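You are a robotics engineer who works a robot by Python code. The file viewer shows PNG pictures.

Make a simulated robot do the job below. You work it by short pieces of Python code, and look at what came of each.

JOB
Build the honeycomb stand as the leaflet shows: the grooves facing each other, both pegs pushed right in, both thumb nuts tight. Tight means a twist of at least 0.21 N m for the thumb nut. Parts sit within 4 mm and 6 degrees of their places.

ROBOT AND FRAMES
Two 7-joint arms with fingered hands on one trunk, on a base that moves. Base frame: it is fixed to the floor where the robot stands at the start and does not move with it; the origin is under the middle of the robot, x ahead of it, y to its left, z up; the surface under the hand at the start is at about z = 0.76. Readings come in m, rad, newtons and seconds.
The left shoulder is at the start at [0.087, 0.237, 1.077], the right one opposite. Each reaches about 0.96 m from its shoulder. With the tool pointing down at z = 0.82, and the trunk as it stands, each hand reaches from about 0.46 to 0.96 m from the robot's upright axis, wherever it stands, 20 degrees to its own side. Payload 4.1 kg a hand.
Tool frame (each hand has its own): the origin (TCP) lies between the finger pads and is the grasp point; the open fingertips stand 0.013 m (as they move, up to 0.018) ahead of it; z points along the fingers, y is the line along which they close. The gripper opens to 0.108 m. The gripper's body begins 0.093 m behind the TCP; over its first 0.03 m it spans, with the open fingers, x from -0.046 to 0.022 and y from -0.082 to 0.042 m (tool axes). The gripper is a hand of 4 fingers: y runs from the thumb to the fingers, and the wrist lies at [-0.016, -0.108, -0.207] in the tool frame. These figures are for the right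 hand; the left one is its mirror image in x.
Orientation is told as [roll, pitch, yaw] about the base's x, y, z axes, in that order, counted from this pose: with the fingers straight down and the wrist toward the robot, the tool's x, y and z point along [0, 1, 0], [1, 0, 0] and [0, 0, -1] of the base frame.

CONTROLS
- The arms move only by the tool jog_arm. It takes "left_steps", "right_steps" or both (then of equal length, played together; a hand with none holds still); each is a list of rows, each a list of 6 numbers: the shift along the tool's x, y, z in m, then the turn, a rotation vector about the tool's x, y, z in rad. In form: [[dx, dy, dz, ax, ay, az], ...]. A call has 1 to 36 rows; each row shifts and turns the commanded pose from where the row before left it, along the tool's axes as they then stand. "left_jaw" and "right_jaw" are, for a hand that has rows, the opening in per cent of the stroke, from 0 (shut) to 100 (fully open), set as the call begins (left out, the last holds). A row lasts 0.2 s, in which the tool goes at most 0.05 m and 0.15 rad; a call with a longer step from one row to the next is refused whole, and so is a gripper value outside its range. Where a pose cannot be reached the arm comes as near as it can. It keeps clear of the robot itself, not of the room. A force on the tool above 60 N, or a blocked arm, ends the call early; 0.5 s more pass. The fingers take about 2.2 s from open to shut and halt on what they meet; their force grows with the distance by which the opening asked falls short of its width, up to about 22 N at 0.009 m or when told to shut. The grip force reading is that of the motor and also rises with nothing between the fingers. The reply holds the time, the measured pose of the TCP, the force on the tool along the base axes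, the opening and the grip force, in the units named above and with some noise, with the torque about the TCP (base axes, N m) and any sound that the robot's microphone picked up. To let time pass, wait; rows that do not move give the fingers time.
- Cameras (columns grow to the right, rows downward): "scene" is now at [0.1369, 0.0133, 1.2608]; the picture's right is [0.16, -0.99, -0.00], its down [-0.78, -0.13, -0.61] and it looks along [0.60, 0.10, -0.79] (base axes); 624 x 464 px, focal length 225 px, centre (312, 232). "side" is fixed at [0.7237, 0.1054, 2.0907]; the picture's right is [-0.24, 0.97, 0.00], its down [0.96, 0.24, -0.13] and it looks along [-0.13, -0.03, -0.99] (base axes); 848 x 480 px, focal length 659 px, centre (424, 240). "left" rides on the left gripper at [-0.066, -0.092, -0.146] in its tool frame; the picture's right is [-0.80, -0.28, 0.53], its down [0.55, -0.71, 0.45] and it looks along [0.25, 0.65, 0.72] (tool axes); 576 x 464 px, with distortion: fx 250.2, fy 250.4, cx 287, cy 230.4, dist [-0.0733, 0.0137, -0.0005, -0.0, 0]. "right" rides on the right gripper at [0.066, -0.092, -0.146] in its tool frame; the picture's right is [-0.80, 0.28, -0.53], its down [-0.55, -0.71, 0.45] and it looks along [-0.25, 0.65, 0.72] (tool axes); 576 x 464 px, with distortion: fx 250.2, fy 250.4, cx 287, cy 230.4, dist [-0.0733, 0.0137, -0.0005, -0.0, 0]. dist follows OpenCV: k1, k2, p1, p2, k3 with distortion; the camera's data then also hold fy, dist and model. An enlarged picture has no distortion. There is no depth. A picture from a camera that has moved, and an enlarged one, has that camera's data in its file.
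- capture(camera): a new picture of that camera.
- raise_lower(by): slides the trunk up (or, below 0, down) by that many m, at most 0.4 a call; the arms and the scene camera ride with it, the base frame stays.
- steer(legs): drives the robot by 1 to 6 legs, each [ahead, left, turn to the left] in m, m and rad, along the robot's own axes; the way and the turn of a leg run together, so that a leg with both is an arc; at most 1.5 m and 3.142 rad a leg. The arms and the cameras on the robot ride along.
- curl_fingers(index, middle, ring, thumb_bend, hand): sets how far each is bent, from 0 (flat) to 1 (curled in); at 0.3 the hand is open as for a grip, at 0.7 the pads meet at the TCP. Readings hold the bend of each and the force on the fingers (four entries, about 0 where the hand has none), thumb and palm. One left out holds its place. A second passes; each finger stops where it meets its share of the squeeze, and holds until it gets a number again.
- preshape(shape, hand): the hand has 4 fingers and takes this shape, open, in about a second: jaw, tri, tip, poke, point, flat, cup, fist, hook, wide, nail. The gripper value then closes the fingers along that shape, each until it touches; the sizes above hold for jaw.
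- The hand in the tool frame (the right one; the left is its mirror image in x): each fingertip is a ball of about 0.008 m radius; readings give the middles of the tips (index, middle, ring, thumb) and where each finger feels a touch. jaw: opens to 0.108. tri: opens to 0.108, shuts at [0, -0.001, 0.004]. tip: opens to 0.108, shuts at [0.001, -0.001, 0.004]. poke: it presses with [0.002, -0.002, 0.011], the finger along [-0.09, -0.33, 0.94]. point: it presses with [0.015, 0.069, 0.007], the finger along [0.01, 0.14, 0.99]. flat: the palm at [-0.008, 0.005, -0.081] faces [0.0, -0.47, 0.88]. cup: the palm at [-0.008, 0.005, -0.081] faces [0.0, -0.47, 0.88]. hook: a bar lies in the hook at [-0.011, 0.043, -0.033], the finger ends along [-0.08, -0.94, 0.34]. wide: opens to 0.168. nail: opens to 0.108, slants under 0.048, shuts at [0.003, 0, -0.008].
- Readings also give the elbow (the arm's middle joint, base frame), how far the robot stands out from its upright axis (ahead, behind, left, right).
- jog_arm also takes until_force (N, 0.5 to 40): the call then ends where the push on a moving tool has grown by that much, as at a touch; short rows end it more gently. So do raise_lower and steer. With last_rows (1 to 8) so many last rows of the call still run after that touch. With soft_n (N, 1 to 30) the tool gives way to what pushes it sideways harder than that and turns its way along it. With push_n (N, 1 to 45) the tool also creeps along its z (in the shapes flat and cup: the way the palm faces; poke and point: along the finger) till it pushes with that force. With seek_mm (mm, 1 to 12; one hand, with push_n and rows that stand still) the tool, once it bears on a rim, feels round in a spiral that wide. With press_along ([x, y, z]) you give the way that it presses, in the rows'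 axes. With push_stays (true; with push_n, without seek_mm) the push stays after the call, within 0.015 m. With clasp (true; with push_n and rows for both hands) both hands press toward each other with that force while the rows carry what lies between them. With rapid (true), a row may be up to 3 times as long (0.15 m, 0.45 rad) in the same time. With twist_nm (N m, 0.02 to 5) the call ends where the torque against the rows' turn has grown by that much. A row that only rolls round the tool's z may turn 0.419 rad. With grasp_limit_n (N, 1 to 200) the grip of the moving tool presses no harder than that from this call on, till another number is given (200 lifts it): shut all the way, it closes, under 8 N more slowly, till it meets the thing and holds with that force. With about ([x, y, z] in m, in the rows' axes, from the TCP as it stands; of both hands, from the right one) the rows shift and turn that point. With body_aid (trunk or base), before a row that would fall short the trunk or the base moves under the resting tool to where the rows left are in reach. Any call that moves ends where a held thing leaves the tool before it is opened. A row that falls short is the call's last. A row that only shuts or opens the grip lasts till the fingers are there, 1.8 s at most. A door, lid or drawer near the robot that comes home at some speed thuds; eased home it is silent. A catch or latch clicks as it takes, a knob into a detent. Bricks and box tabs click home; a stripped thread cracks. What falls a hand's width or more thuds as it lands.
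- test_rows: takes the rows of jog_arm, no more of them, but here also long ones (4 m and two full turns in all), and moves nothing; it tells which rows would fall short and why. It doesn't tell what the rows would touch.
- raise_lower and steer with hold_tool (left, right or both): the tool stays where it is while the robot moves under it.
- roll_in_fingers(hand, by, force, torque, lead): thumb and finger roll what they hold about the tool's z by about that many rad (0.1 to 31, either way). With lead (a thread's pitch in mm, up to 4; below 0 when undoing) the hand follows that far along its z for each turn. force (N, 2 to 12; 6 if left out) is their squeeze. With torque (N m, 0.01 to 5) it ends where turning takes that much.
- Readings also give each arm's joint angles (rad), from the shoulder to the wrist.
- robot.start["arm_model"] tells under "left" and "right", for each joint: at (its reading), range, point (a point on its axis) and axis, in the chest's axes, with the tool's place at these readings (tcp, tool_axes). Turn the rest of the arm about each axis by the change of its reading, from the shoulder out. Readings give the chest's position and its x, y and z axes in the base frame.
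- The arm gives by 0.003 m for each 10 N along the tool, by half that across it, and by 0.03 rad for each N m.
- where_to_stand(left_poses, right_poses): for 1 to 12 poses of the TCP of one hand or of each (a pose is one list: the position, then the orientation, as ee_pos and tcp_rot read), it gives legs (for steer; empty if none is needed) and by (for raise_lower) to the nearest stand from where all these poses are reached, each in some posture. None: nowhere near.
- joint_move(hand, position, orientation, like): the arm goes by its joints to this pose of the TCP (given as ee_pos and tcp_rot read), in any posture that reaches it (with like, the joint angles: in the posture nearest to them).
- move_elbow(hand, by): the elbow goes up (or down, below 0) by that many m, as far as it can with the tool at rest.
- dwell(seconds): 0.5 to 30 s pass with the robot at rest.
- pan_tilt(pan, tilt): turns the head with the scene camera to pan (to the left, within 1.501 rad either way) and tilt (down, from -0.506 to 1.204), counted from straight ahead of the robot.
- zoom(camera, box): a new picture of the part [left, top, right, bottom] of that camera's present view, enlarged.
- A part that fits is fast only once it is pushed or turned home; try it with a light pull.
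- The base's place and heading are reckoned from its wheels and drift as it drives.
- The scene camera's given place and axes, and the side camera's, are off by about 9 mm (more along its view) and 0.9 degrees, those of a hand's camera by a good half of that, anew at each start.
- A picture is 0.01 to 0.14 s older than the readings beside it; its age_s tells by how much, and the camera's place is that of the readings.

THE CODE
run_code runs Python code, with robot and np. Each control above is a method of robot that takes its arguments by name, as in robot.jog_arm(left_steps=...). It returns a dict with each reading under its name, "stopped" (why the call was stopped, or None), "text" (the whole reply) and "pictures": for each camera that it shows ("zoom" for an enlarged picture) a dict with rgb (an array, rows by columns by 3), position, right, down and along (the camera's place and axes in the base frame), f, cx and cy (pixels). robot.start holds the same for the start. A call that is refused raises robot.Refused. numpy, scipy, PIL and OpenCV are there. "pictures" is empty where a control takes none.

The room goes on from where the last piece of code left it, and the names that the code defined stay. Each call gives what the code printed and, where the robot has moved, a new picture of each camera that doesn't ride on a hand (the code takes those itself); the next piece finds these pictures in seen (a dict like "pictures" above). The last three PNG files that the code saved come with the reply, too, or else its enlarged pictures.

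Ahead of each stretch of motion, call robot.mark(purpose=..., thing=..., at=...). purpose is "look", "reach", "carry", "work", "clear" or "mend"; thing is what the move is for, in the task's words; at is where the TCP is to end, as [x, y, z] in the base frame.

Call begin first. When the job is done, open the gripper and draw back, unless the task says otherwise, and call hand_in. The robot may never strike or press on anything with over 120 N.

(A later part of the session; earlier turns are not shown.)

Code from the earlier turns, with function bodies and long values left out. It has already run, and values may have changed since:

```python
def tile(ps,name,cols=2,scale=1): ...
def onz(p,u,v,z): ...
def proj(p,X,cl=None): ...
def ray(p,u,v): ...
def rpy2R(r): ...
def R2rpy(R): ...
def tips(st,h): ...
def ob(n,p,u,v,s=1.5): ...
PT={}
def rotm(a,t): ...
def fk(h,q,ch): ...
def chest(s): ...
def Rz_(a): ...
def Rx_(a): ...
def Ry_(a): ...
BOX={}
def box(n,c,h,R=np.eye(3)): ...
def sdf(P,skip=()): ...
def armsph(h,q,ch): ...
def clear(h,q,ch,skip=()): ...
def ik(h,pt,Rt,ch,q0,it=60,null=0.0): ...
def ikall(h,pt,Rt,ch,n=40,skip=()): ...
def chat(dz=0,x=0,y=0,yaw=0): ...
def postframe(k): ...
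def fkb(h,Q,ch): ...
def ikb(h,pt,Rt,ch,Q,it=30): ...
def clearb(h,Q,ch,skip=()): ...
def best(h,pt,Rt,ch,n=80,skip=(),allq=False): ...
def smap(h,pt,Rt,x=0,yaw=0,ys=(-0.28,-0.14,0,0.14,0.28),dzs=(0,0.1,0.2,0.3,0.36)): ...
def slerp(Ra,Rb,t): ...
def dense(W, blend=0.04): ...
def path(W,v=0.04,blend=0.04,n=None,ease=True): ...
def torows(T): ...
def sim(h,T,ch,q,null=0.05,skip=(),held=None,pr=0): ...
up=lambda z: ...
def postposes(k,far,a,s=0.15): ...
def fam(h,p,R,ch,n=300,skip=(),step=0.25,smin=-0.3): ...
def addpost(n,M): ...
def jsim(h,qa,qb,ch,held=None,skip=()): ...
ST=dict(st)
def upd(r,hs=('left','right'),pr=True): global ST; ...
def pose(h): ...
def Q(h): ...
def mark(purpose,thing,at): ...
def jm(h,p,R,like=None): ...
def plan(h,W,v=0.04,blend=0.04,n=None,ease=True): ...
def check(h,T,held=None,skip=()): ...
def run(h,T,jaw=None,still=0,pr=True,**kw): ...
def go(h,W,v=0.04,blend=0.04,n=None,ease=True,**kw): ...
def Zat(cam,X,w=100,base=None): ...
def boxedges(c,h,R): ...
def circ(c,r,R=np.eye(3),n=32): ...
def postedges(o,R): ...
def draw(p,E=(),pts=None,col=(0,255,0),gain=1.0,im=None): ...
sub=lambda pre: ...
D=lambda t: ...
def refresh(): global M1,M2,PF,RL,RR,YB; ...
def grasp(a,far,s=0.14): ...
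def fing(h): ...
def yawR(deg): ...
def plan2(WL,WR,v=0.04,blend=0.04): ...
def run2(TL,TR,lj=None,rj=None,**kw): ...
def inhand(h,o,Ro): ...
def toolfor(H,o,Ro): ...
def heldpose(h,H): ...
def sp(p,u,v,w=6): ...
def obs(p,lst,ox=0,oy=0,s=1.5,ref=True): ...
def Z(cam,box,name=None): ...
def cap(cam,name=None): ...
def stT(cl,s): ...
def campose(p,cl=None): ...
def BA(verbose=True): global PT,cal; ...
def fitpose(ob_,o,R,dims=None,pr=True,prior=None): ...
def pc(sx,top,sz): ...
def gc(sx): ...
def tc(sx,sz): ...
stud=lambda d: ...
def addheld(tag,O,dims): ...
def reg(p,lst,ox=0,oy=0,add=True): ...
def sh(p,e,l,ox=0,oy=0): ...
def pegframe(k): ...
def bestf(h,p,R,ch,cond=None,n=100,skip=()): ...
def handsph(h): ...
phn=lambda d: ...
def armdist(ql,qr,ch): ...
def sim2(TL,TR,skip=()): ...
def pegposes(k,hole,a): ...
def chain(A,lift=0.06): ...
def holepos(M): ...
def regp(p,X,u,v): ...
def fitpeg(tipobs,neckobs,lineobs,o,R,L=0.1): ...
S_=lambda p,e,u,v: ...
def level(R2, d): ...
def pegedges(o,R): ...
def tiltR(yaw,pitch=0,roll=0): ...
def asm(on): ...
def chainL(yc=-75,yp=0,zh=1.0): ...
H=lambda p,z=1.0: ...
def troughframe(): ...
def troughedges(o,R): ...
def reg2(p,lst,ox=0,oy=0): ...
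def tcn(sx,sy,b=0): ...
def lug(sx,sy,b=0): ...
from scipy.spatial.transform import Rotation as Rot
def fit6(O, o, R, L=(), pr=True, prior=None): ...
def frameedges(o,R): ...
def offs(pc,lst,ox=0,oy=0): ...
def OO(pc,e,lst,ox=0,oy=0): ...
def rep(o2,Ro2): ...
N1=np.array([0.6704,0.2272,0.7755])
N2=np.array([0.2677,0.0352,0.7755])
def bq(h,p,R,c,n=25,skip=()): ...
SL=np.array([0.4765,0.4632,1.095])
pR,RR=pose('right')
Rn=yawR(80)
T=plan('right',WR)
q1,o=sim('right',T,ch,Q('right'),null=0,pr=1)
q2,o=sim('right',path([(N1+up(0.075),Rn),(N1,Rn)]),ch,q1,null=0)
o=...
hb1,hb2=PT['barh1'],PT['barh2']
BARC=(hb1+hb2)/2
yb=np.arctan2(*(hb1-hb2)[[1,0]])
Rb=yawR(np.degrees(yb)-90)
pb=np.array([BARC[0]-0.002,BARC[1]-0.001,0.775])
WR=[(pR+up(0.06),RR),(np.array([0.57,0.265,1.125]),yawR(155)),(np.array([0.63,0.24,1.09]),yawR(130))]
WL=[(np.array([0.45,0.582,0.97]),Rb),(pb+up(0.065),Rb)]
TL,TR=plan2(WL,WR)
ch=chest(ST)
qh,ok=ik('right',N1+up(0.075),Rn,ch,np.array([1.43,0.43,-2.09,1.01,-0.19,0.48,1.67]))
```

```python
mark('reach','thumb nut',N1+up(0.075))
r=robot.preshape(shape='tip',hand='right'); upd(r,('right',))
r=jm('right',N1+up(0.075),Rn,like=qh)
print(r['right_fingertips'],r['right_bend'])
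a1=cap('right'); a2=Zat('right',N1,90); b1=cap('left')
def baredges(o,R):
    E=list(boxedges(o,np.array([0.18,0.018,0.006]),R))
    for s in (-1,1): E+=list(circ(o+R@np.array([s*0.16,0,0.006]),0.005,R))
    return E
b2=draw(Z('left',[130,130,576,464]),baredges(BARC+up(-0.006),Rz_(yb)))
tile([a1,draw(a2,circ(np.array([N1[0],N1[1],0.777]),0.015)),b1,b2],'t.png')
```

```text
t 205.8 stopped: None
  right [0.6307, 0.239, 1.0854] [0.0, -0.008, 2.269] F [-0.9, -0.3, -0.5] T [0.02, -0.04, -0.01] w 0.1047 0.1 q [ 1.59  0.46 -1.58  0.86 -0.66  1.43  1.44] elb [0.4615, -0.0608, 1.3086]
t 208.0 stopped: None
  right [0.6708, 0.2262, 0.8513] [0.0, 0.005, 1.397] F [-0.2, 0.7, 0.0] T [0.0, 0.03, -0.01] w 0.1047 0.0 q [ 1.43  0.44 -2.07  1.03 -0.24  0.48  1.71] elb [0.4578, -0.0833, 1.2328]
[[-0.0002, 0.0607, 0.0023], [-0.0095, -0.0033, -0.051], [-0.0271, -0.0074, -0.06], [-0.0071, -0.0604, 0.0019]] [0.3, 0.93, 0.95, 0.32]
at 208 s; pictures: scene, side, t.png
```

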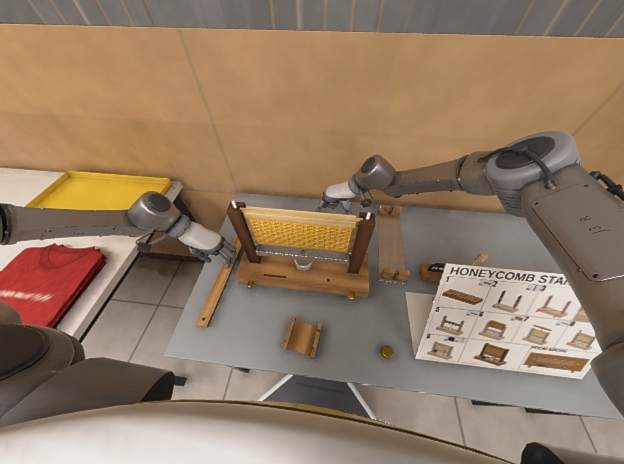

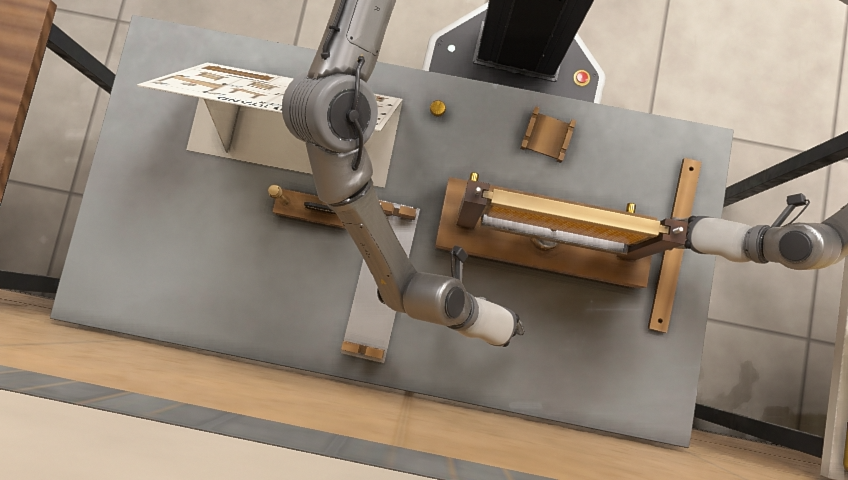

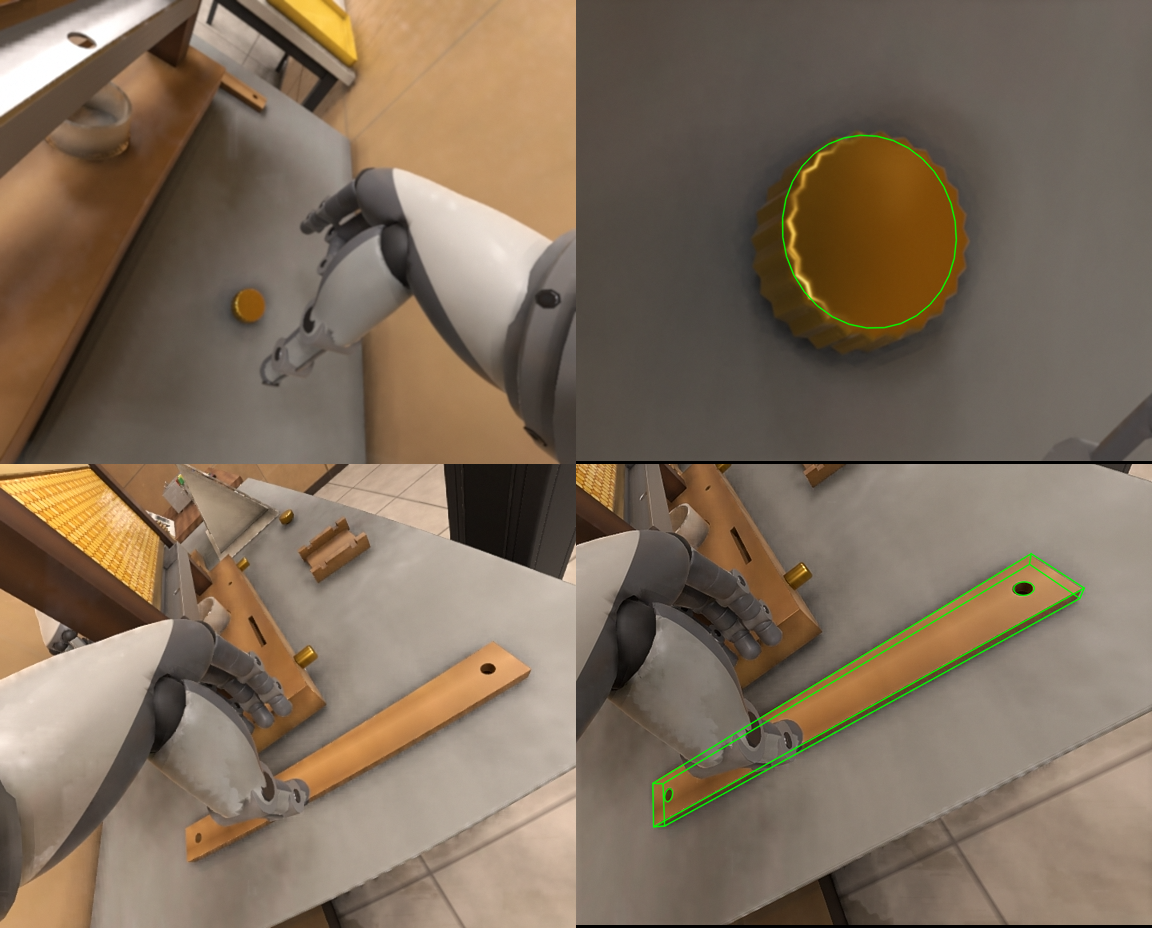

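```python
ims=[]
for zt in (0.776,0.778):
    cN=onz(a2,304,232,zt); print(cN)
    E=list(circ(cN,0.0158))+list(circ(np.array([cN[0],cN[1],0.762]),0.0158))
    ims.append(draw(a2,E,gain=1.6))
tile(ims,'t.png')
print(tips(ST,'right'))
```

```text
[0.6723 0.2275 0.776 ]
[0.6715 0.2268 0.778 ]
[[0.6815 0.2859 0.8487]
 [0.6796 0.2216 0.9023]
 [0.6963 0.2145 0.9113]
 [0.6673 0.1655 0.8497]]
at 208 s; pictures: t.png
```

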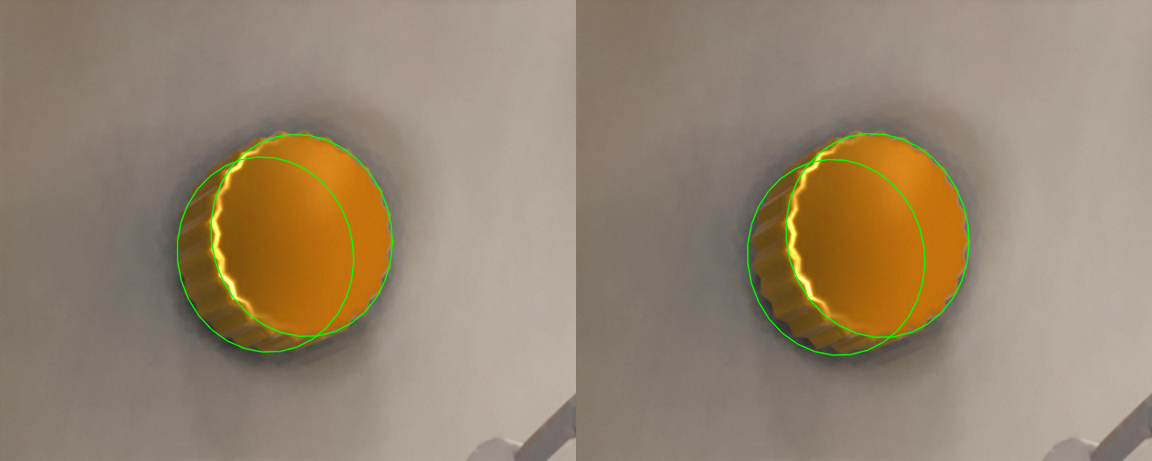

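```python
N1=np.array([0.6717,0.2274,0.7775])
pb=np.array([BARC[0]-0.001,BARC[1]-0.002,0.778])
TL,TR=plan2([(pb,Rb)],[(N1,Rn)],v=0.02)
mark('reach','top bar',pb)
r=run2(TL+[TL[-1]],TR+[TR[-1]],rj=44)
print(r['left_finger forces'],r['right_finger forces'])
print(tips(ST,'left')); print(tips(ST,'right')); print(r['right_fingertips'])
a1=Zat('right',N1,130); b1=Zat('left',pb,200); b2=Zat('scene',pb,70)
tile([a1,b1,b2],'t.png',cols=3)
```

```text
t 210.6 stopped: None
  left [0.4328, 0.5723, 0.7798] [0.007, -0.028, -1.575] F [-2.8, 20.4, 9.7] T [-1.25, -0.13, 0.04] w 0.0502 0.0 q [ 0.63  1.33 -1.44  1.52 -0.7   0.73  1.16] elb [0.2088, 0.7864, 1.1987]
  right [0.6713, 0.2287, 0.7773] [-0.001, -0.004, 1.399] F [0.0, -0.5, 0.8] T [-0.01, 0.01, -0.01] w 0.0474 0.1 q [ 1.27  0.34 -2.04  0.82 -0.21  0.52  1.58] elb [0.4435, -0.0618, 1.1624]
  | left joints allow a turn about the tool's z of: [4.189, -3.316] | right joints allow a turn about the tool's z of: [2.618, -0.349]
[0.0, 22.0, 0.1, 0.0, 0.1, 0.0] [0.0, 0.0, 0.1, 0.0, 0.1, 0.1]
[[0.4234 0.5391 0.776 ]
 [0.4425 0.5413 0.7762]
 [0.4601 0.5381 0.7812]
 [0.4359 0.6061 0.7759]]
[[0.6768 0.259  0.7727]
 [0.68   0.2236 0.8283]
 [0.6966 0.2165 0.8373]
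 [0.6683 0.1967 0.7738]]
[[-0.0002, 0.0308, 0.0047], [-0.0095, -0.0033, -0.051], [-0.0271, -0.0074, -0.06], [-0.0025, -0.0321, 0.0034]]
at 211 s; pictures: scene, side, t.png
```

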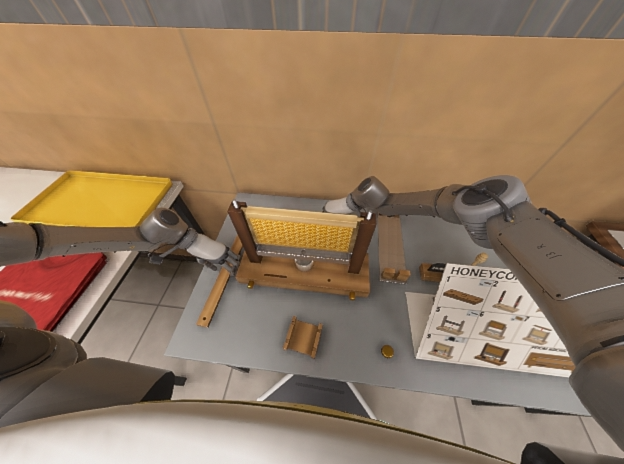

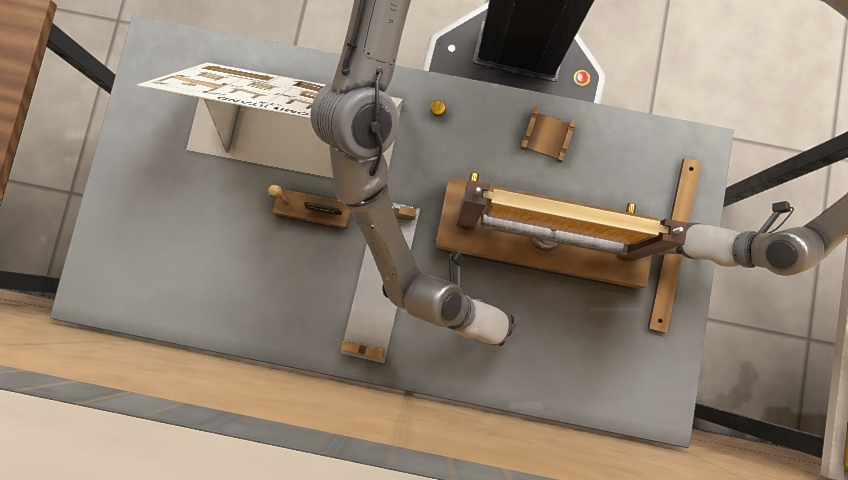

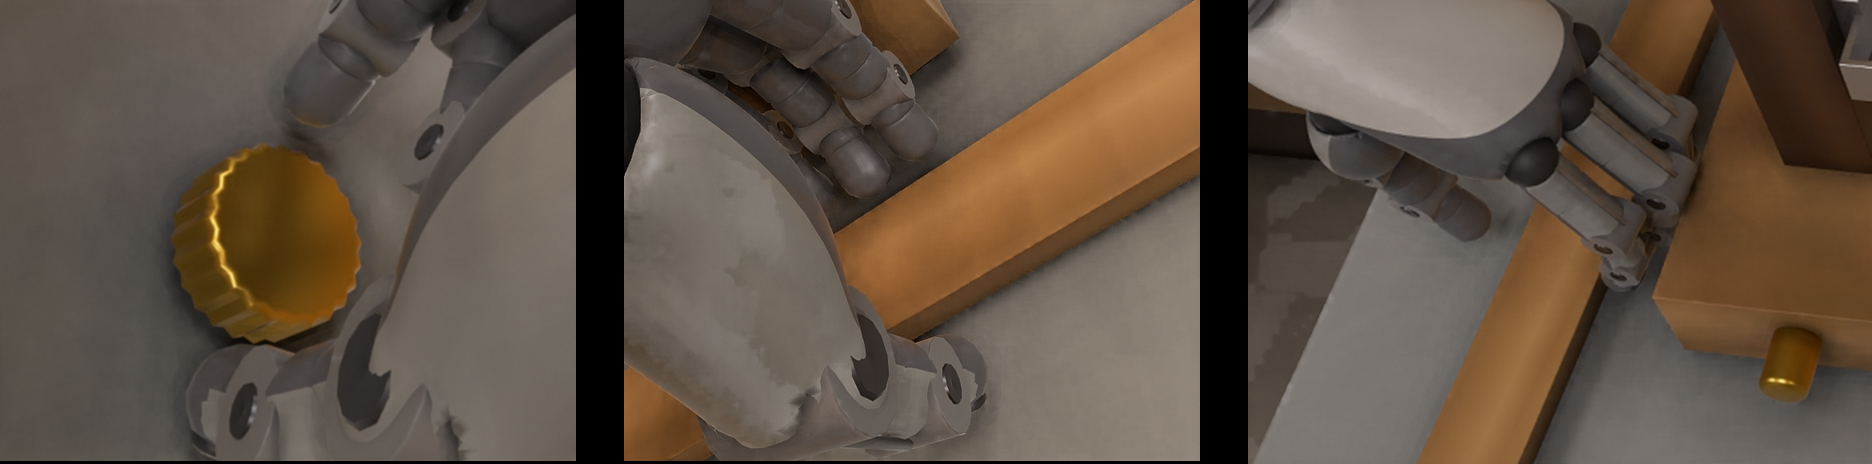

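```python
print(r.get('left_touch'))
mark('mend','top bar',pb+np.array([0,0.009,0]))
r=run('left',[(pb,Rb),(pb+np.array([0,0.009,0.0]),Rb)],still=1)
print(r['left_finger forces'],r['left_force']); print(tips(ST,'left'))
s=Z('side',[425,160,705,320])
E=[[PT['NR'],PT['FR']],[PT['FR'],PT['FL']],[PT['FL'],PT['NL']],[PT['NL'],PT['NR']]]
for n in ('R_S','L_S'): E+=list(circ(PT[n],0.004))
E+=baredges(BARC+up(-0.006),Rz_(yb))
sc=Z('scene',[215,180,395,310])
tile([draw(s,E),draw(sc,E)],'t.png')
```

```text
[None, [0.0102, 0.0634, -0.0299], None, None]
t 211.5 stopped: None
  left [0.4315, 0.5786, 0.7796] [0.001, -0.012, -1.579] F [-1.0, 6.3, 4.9] T [-0.52, -0.05, -0.01] w 0.0541 0.0 q [ 0.63  1.33 -1.45  1.51 -0.71  0.73  1.16] elb [0.2071, 0.7876, 1.2009]
  | left joints allow a turn about the tool's z of: [4.189, -3.491]
[0.4, 8.3, 0.1, 0.1, 0.1, 0.0] [-1.0, 6.3, 4.9]
[[0.4219 0.5455 0.7753]
 [0.4409 0.5386 0.7756]
 [0.4586 0.5443 0.7803]
 [0.4347 0.6124 0.7762]]
at 212 s; pictures: scene, side, t.png
```

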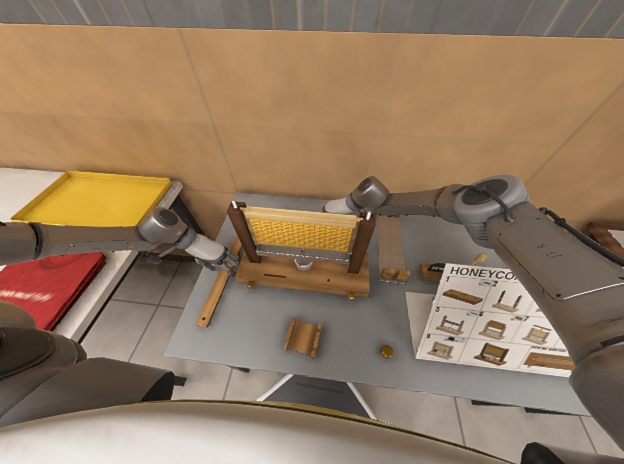

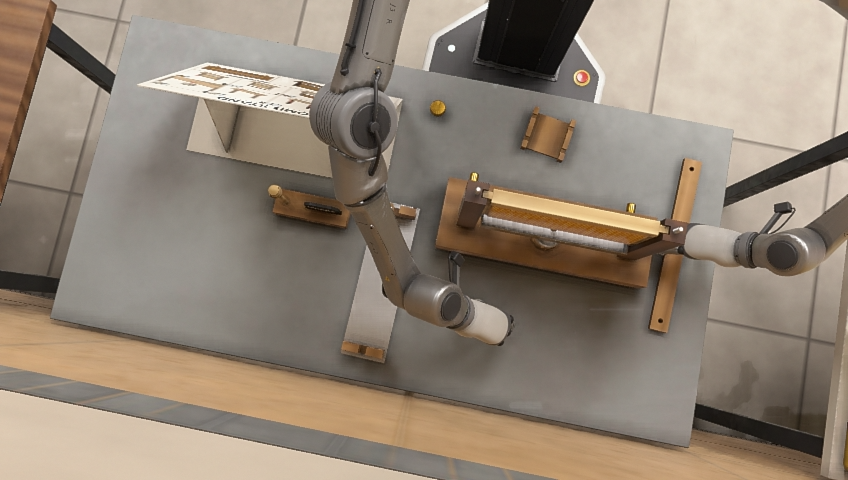

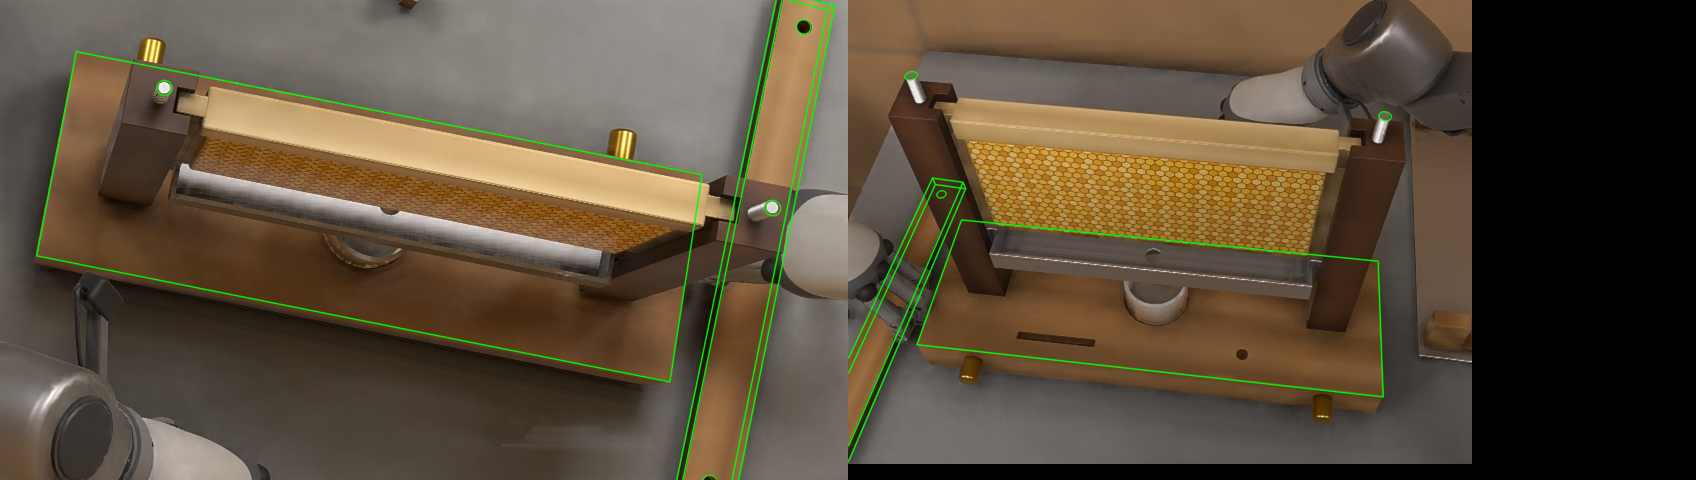

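```python
r=run('left',[(pb,Rb),(pb+np.array([0,0.006,-0.0005]),Rb),(pb+np.array([0,0.009,-0.003]),Rb)],still=1)
print(r['left_finger forces'],r['left_force'],r.get('left_touch')); print(tips(ST,'left'))
b1=Zat('left',pb,200); b2=Zat('scene',pb,70)
tile([b1,b2,cap('left')],'t.png',cols=3)
```

```text
t 212.3 stopped: None
  left [0.4318, 0.5834, 0.7745] [-0.001, 0.002, -1.581] F [-0.5, -0.5, 0.3] T [-0.01, -0.03, 0.0] w 0.0518 0.1 q [ 0.63  1.33 -1.46  1.49 -0.72  0.74  1.16] elb [0.2075, 0.7842, 1.2001]
  | left joints allow a turn about the tool's z of: [4.189, -3.491]
[0.0, 0.0, 0.1, 0.0, 0.0, 0.0] [-0.5, -0.5, 0.3] None
[[0.4222 0.5504 0.7697]
 [0.4414 0.5488 0.7704]
 [0.4589 0.549  0.7747]
 [0.435  0.6173 0.7716]]
at 212 s; pictures: scene, side, t.png
```

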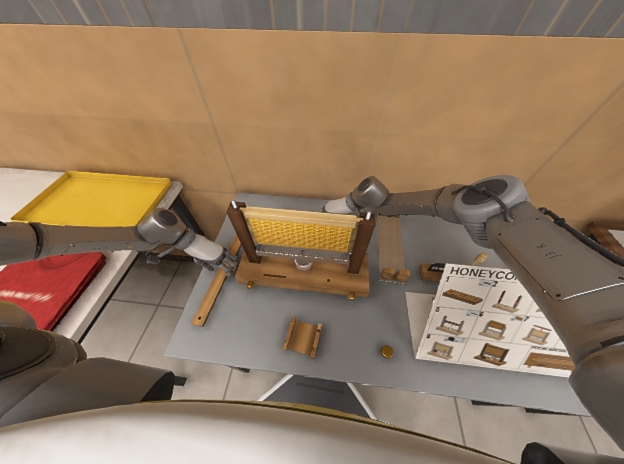

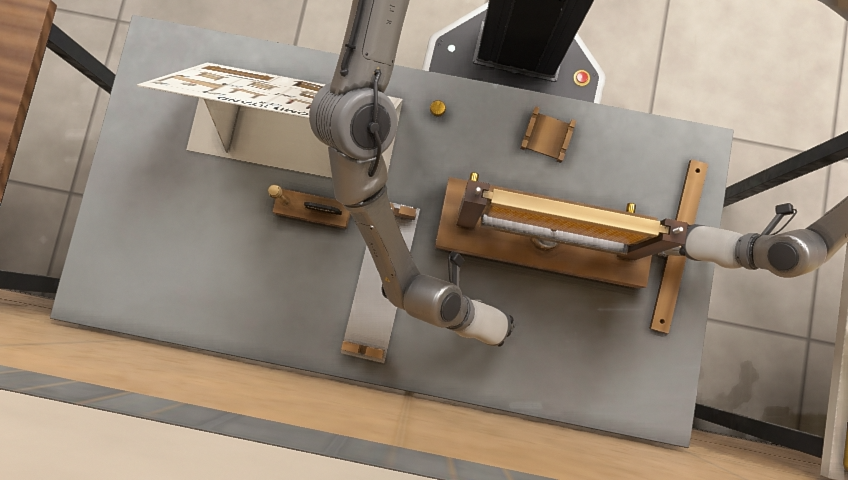

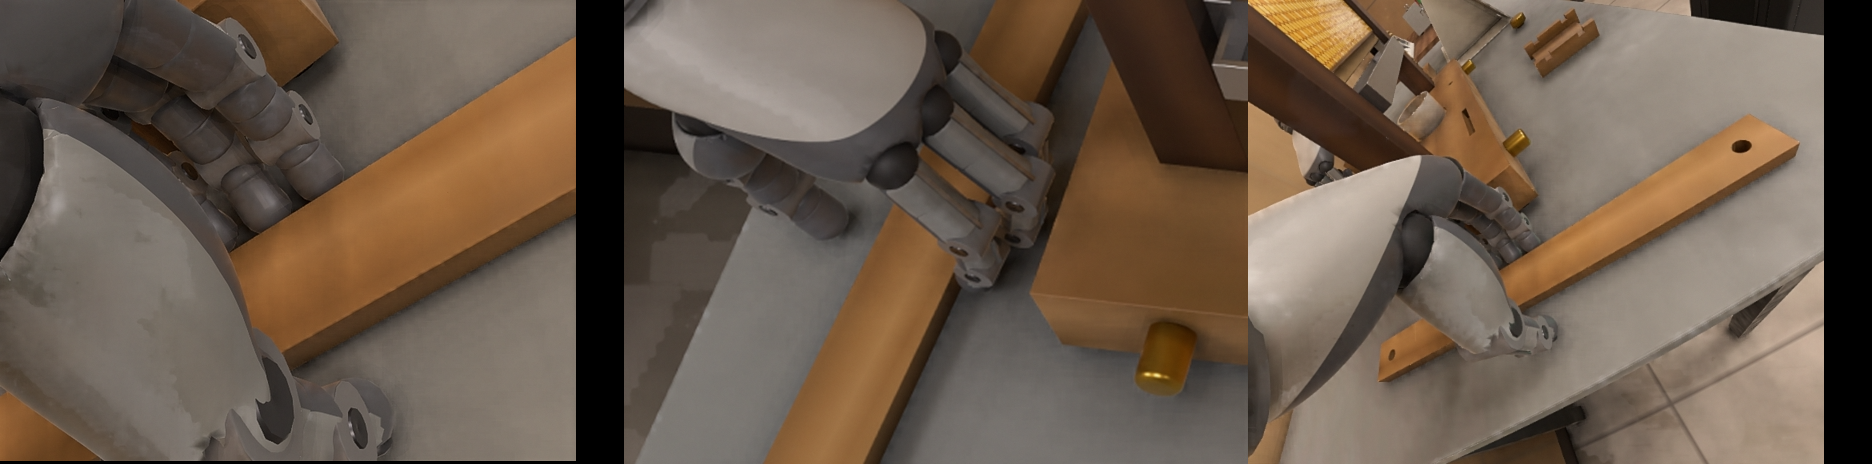

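```python
mark('reach','top bar',pose('left')[0])
r=run('left',None,jaw=0,still=1)
r=run('left',None,still=2)
print(r['left_finger forces'],r['left_force'],r.get('left_touch')); print(tips(ST,'left'))
b1=Zat('left',pb+np.array([0,0.013,0]),200); b2=Zat('scene',pb,70)
tile([b1,b2,cap('left')],'t.png',cols=3)
```

```text
t 214.3 stopped: None
  left [0.4318, 0.5834, 0.7746] [0.0, 0.002, -1.579] F [0.6, -0.2, -0.4] T [-0.01, -0.04, 0.1] w 0.0272 22.3 q [ 0.63  1.33 -1.46  1.49 -0.72  0.74  1.16] elb [0.2075, 0.7842, 1.2001]
  | left joints allow a turn about the tool's z of: [4.189, -3.491]
t 215.2 stopped: None
  left [0.4316, 0.5834, 0.7747] [-0.001, 0.002, -1.581] F [0.4, -0.2, 0.2] T [-0.02, 0.0, -0.03] w 0.0259 21.9 q [ 0.63  1.33 -1.46  1.49 -0.72  0.74  1.16] elb [0.2075, 0.7842, 1.2001]
  | left joints allow a turn about the tool's z of: [4.189, -3.491]
[12.4, 6.3, 3.2, 0.0, 21.7, 0.1] [0.4, -0.2, 0.2] [[-0.0082, 0.0146, 0.005], [0.0095, 0.0159, 0.0048], [0.0266, 0.016, 0.0024], [0.0023, -0.0202, 0.0031]]
[[0.4239 0.5642 0.77  ]
 [0.4418 0.5621 0.7705]
 [0.4586 0.5619 0.7741]
 [0.434  0.6098 0.7717]]
at 215 s; pictures: scene, side, t.png
```

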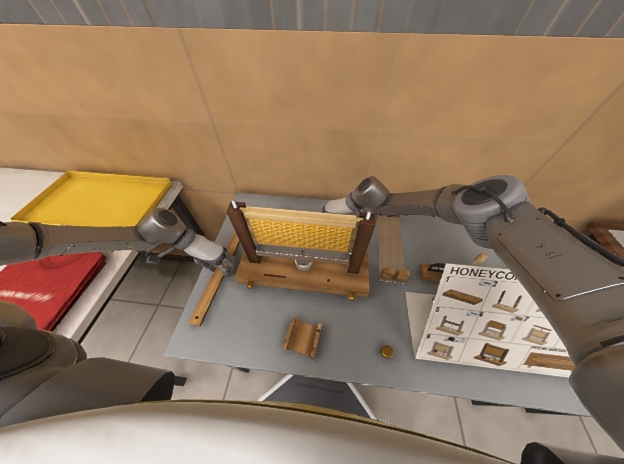

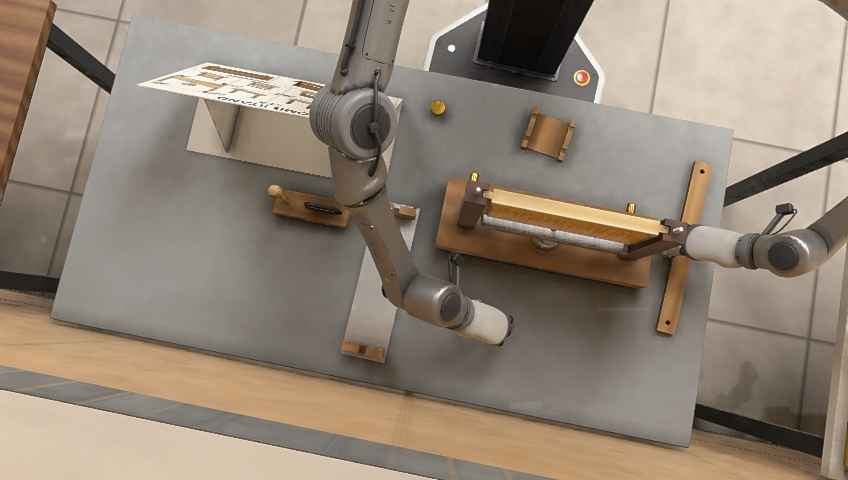

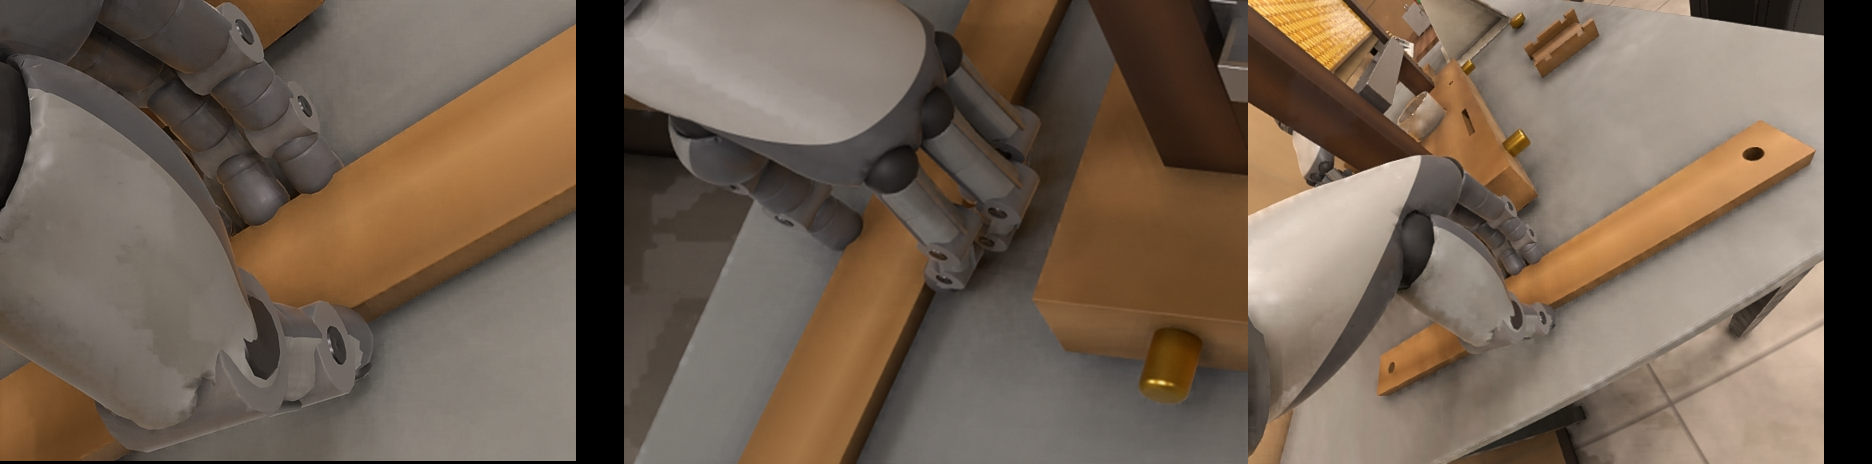

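```python
p,R=pose('right')
mark('reach','thumb nut',p+up(-0.002))
r=run('right',[(p,R),(p+np.array([-0.0003,-0.0005,-0.002]),R)],jaw=0,still=1,grasp_limit_n=10)
r=run('right',None,still=2)
print(r['right_finger forces'],r['right_force'],r.get('right_touch'),r['right_fingertips']); print(tips(ST,'right'))
a1=Zat('right',N1,130)
tile([a1],'t.png',cols=1)
```

```text
t 216.9 stopped: None
  right [0.672, 0.228, 0.7738] [-0.001, -0.005, 1.399] F [0.3, -1.1, 0.3] T [-0.03, 0.0, 0.0] w 0.0269 10.1 q [ 1.27  0.34 -2.04  0.82 -0.21  0.51  1.58] elb [0.4409, -0.0598, 1.1585]
  | right joints allow a turn about the tool's z of: [2.618, -0.349]
t 217.8 stopped: None
  right [0.672, 0.228, 0.7741] [-0.001, -0.005, 1.399] F [-1.3, 0.4, 0.0] T [0.01, 0.0, -0.01] w 0.026 4.1 q [ 1.27  0.34 -2.04  0.82 -0.21  0.51  1.58] elb [0.4398, -0.0623, 1.1602]
  | right joints allow a turn about the tool's z of: [2.618, -0.349]
[3.9, 0.0, 0.0, 0.0, 4.1, 0.0] [-1.3, 0.4, 0.0] [[0.0005, 0.0153, 0.0049], None, None, [-0.0007, -0.0168, 0.0031]] [[0.0, 0.0204, 0.0055], [-0.0088, -0.0023, -0.0611], [-0.0282, -0.005, -0.069], [-0.0009, -0.0233, 0.0028]]
[[0.6755 0.2481 0.7687]
 [0.6802 0.2239 0.8352]
 [0.6988 0.2179 0.8431]
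 [0.6689 0.2049 0.7712]]
at 218 s; pictures: scene, side, t.png
```

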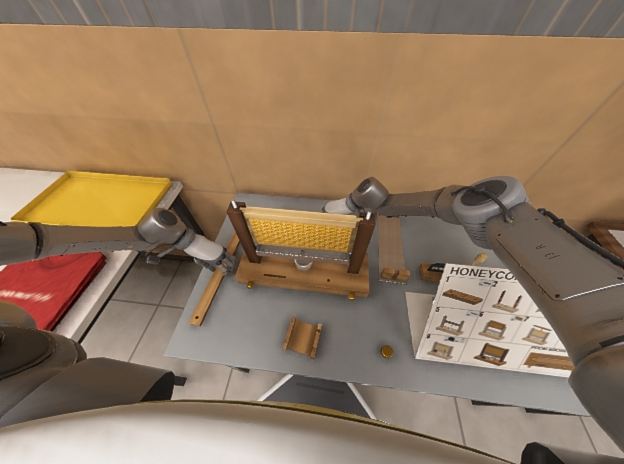

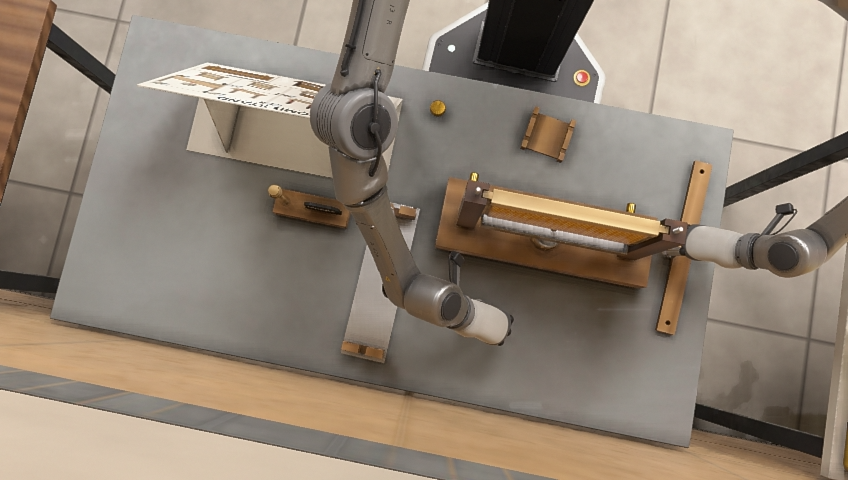

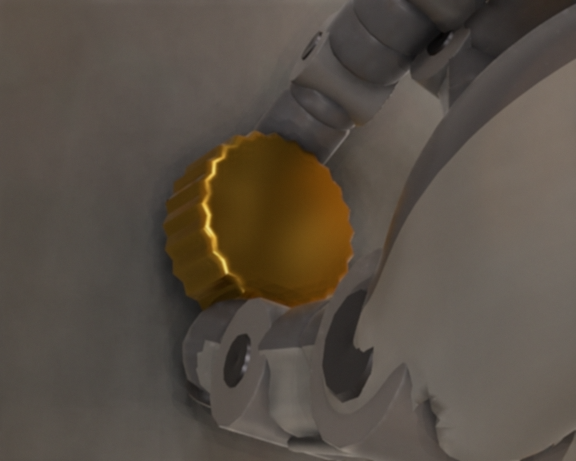

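```python
pL,RL=pose('left'); pR,RR=pose('right')
ob0=np.array([0.4337,0.5862,0.768]); Rb0=Rz_(-0.025)
c1=Z('left',[440,100,576,210]); c2=Z('left',[110,320,200,410]); c3=Z('side',[675,150,725,195]); c4=Z('side',[645,300,695,345])
tile([draw(x,baredges(ob0,Rb0)) for x in (c1,c2)],'t.png'); tile([draw(x,baredges(ob0,Rb0)) for x in (c3,c4)],'t2.png')
```

```text
at 218 s; pictures: t.png, t2.png
```

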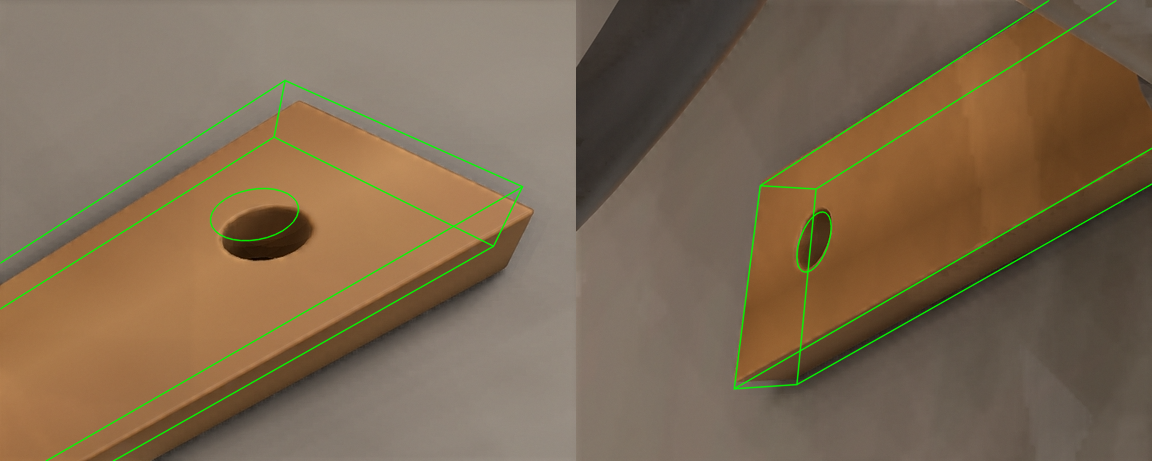

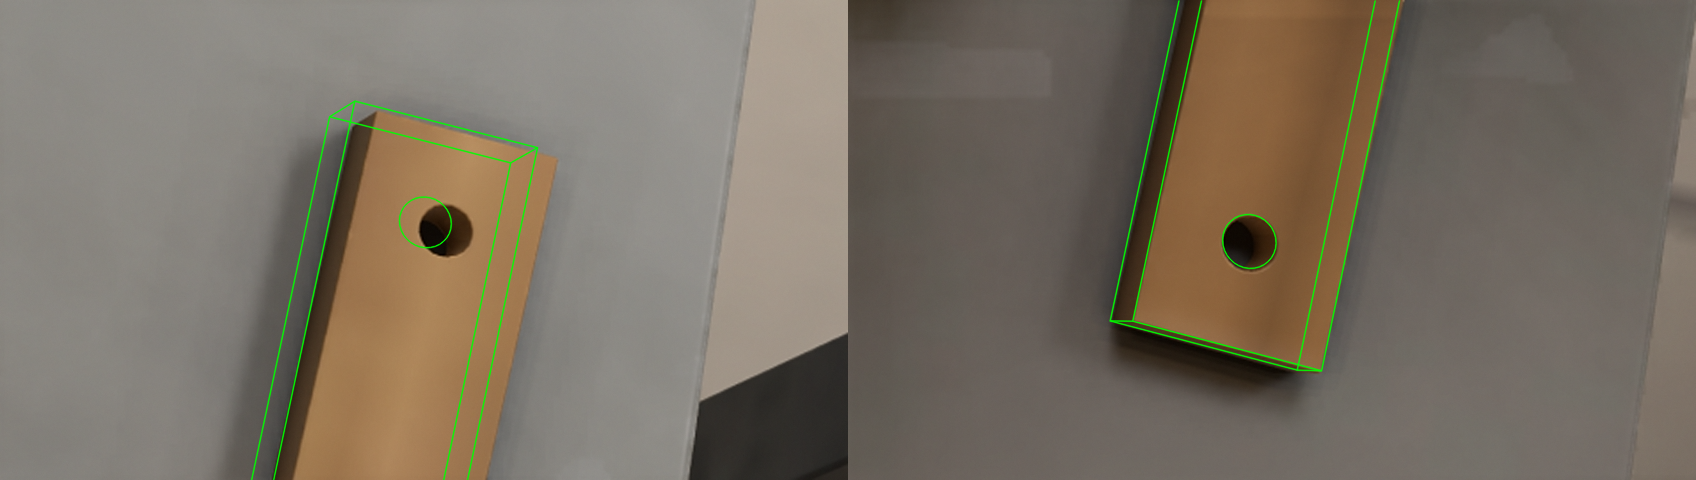

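```python
O=[(c3,(-0.16,0,0.006),446,230),(c4,(0.16,0,0.006),402,243),(c1,(-0.16,0,0.006),267,233),(c2,(0.16,0,0.006),236,240),
   (c1,(-0.18,-0.018,0.006),300,100),(c1,(-0.18,0.018,0.006),534,210),(c3,(-0.18,-0.018,0.006),376,111),(c3,(-0.18,0.018,0.006),557,159)]
ob1,Rb1=fit6(O,ob0,Rb0,prior=[0.02,0.02,0.001,0.005,0.003,0.1]); print(ob1,Rot.from_matrix(Rb1).as_euler('xyz'))
HB=inhand('left',ob1,Rb1); print(HB)
SC=(PT['R_S']+PT['L_S'])/2; d=PT['L_S']-PT['R_S']; YS=np.arctan2(-d[0],d[1]); print(SC,YS,np.linalg.norm(d))
RBT=Rz_(YS-np.pi/2)
pbh,Rbh=toolfor(HB,np.array([SC[0],SC[1],1.0866+0.006+0.007]),RBT); print(pbh,R2rpy(Rbh))
WL=[(pL+up(0.10),RL),(np.array([0.44,0.585,1.135]),yawR(-96)),(pbh+np.array([0,0.0,0.022]),Rbh),(pbh,Rbh)]
pw=np.array([0.56,0.02,1.13]); Rw=yawR(108)
WR=[(pR+up(0.10),RR),(np.array([0.655,0.17,1.0]),yawR(92)),(pw,Rw)]
TL,TR=plan2(WL,WR,v=0.036); print(len(TL))
qq=sim2(TL,TR)
for (pp,RR_) in TL[::2]:
    o=pp+RR_@HB[0]; Ro=RR_@HB[1]
    print(pp.round(3),[(o+Ro@np.array([s*0.18,0,-0.006])).round(3).tolist() for s in (-1,1)])
```

```text
shift mm [ 1.2  1.8 -0.2] rot deg [ 0.   -0.03 -0.75] res [-0.6  0.5 -0.7  0.6  0.1 -0.  -0.2  0.4  0.3 -0.7  1.2 -0.1 -0.4 -0.  -0.2  0.1  0.1  0.1 -0.2  0.  -0.1 -0.1]
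[0.4349 0.588  0.7678] [ 0.     -0.0004 -0.038 ]
(array([ 0.0031, -0.0046,  0.007 ]), array([[ 0.9996,  0.0278, -0.0014],
       [ 0.0278, -0.9996, -0.002 ],
       [-0.0015,  0.0019, -1.    ]]))
[0.482  0.3033 1.0866] 0.034135244157445926 0.319899324779212
[0.4772 0.3061 1.1066] [-0.0014  0.002  -3.0796]
26
arm-arm 0.176
left {'n': 26, 'bad': [], 'clear': (0.034, 'base', 21, 0), 'margin': 0.2, 'held': (9,)} [ 1.44  0.8  -1.33  1.53 -0.96  1.79  1.13] [0.43 0.59 1.3 ]
right {'n': 26, 'bad': [], 'clear': (0.052, 'comb', 16, 5), 'margin': 0.51, 'held': (9,)} [ 1.82  1.14 -2.03  1.58 -0.41  1.05  1.49] [ 0.35 -0.27  1.43]
every row is in reach
[0.432 0.583 0.775] [[0.255, 0.595, 0.762], [0.615, 0.581, 0.762]]
[0.432 0.583 0.811] [[0.255, 0.595, 0.798], [0.615, 0.581, 0.798]]
[0.432 0.583 0.883] [[0.256, 0.596, 0.869], [0.615, 0.58, 0.87]]
[0.434 0.584 0.954] [[0.258, 0.6, 0.941], [0.617, 0.576, 0.941]]
[0.437 0.584 1.025] [[0.261, 0.605, 1.012], [0.619, 0.572, 1.013]]
[0.439 0.585 1.097] [[0.264, 0.61, 1.083], [0.621, 0.568, 1.084]]
[0.444 0.554 1.134] [[0.276, 0.609, 1.121], [0.621, 0.507, 1.122]]
[0.45  0.512 1.133] [[0.297, 0.601, 1.12], [0.613, 0.428, 1.121]]
[0.455 0.469 1.132] [[0.325, 0.589, 1.119], [0.597, 0.353, 1.12]]
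[0.461 0.427 1.131] [[0.359, 0.571, 1.118], [0.574, 0.283, 1.119]]
[0.467 0.384 1.13 ] [[0.398, 0.547, 1.117], [0.547, 0.22, 1.118]]
[0.472 0.342 1.129] [[0.44, 0.516, 1.116], [0.516, 0.164, 1.116]]
[0.477 0.306 1.117] [[0.476, 0.483, 1.104], [0.488, 0.123, 1.104]]
at 218 s; pictures: scene, side
```

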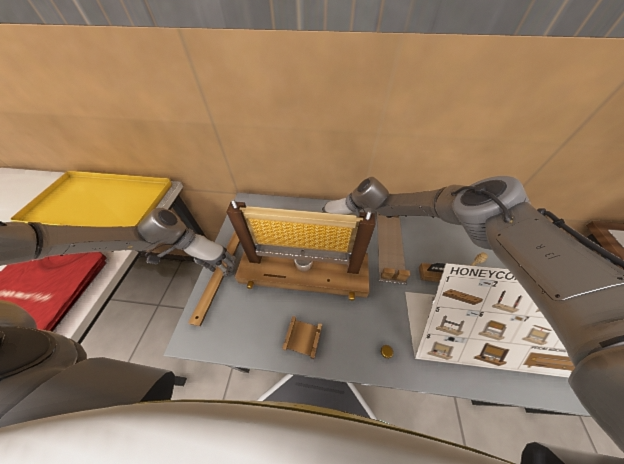

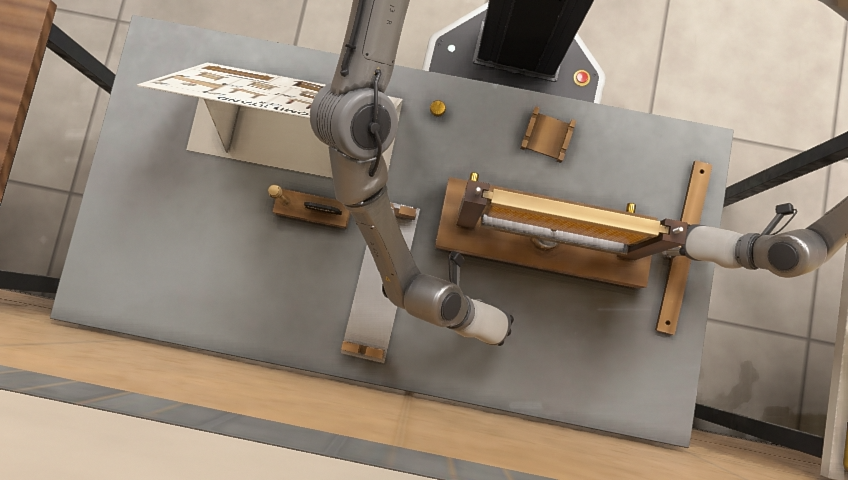

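```python
mark('carry','top bar',pbh+up(-0.03))
r=run2(TL[:4],TR[:4])
print(r['left_finger forces'],r['right_finger forces'],r['right_touch'],r['right_fingertips'])
p,R=pose('right')
a1=Zat('right',p,110); b1=cap('left')
tile([a1,draw(Z('left',[100,100,576,430]),baredges(*heldpose('left',HB)))],'t.png')
```

```text
t 218.9 stopped: None
  left [0.4326, 0.5848, 0.8461] [-0.001, 0.007, -1.579] F [0.2, 0.3, -1.7] T [0.01, 0.03, -0.02] w 0.0257 22.3 q [ 0.71  1.46 -1.44  1.64 -0.75  0.78  1.27] elb [0.1954, 0.7972, 1.2513]
  right [0.6712, 0.2288, 0.8155] [-0.003, -0.005, 1.399] F [-1.1, 0.1, -0.7] T [0.0, 0.03, 0.03] w 0.0263 9.6 q [ 1.35  0.4  -2.05  0.94 -0.23  0.48  1.65] elb [0.4505, -0.079, 1.1988]
  | left joints allow a turn about the tool's z of: [5.934, -3.316] | right joints allow a turn about the tool's z of: [2.793, -0.524]
[13.5, 6.5, 1.9, 0.1, 21.4, 0.1] [7.0, 0.0, 0.0, 0.1, 7.0, 0.1] [[0.0011, 0.0158, 0.0037], None, None, [0.0007, -0.0174, 0.0026]] [[0.0004, 0.0198, 0.004], [-0.0087, -0.0017, -0.063], [-0.0276, -0.0051, -0.0704], [-0.0009, -0.0233, 0.0028]]
at 219 s; pictures: scene, side, t.png
```

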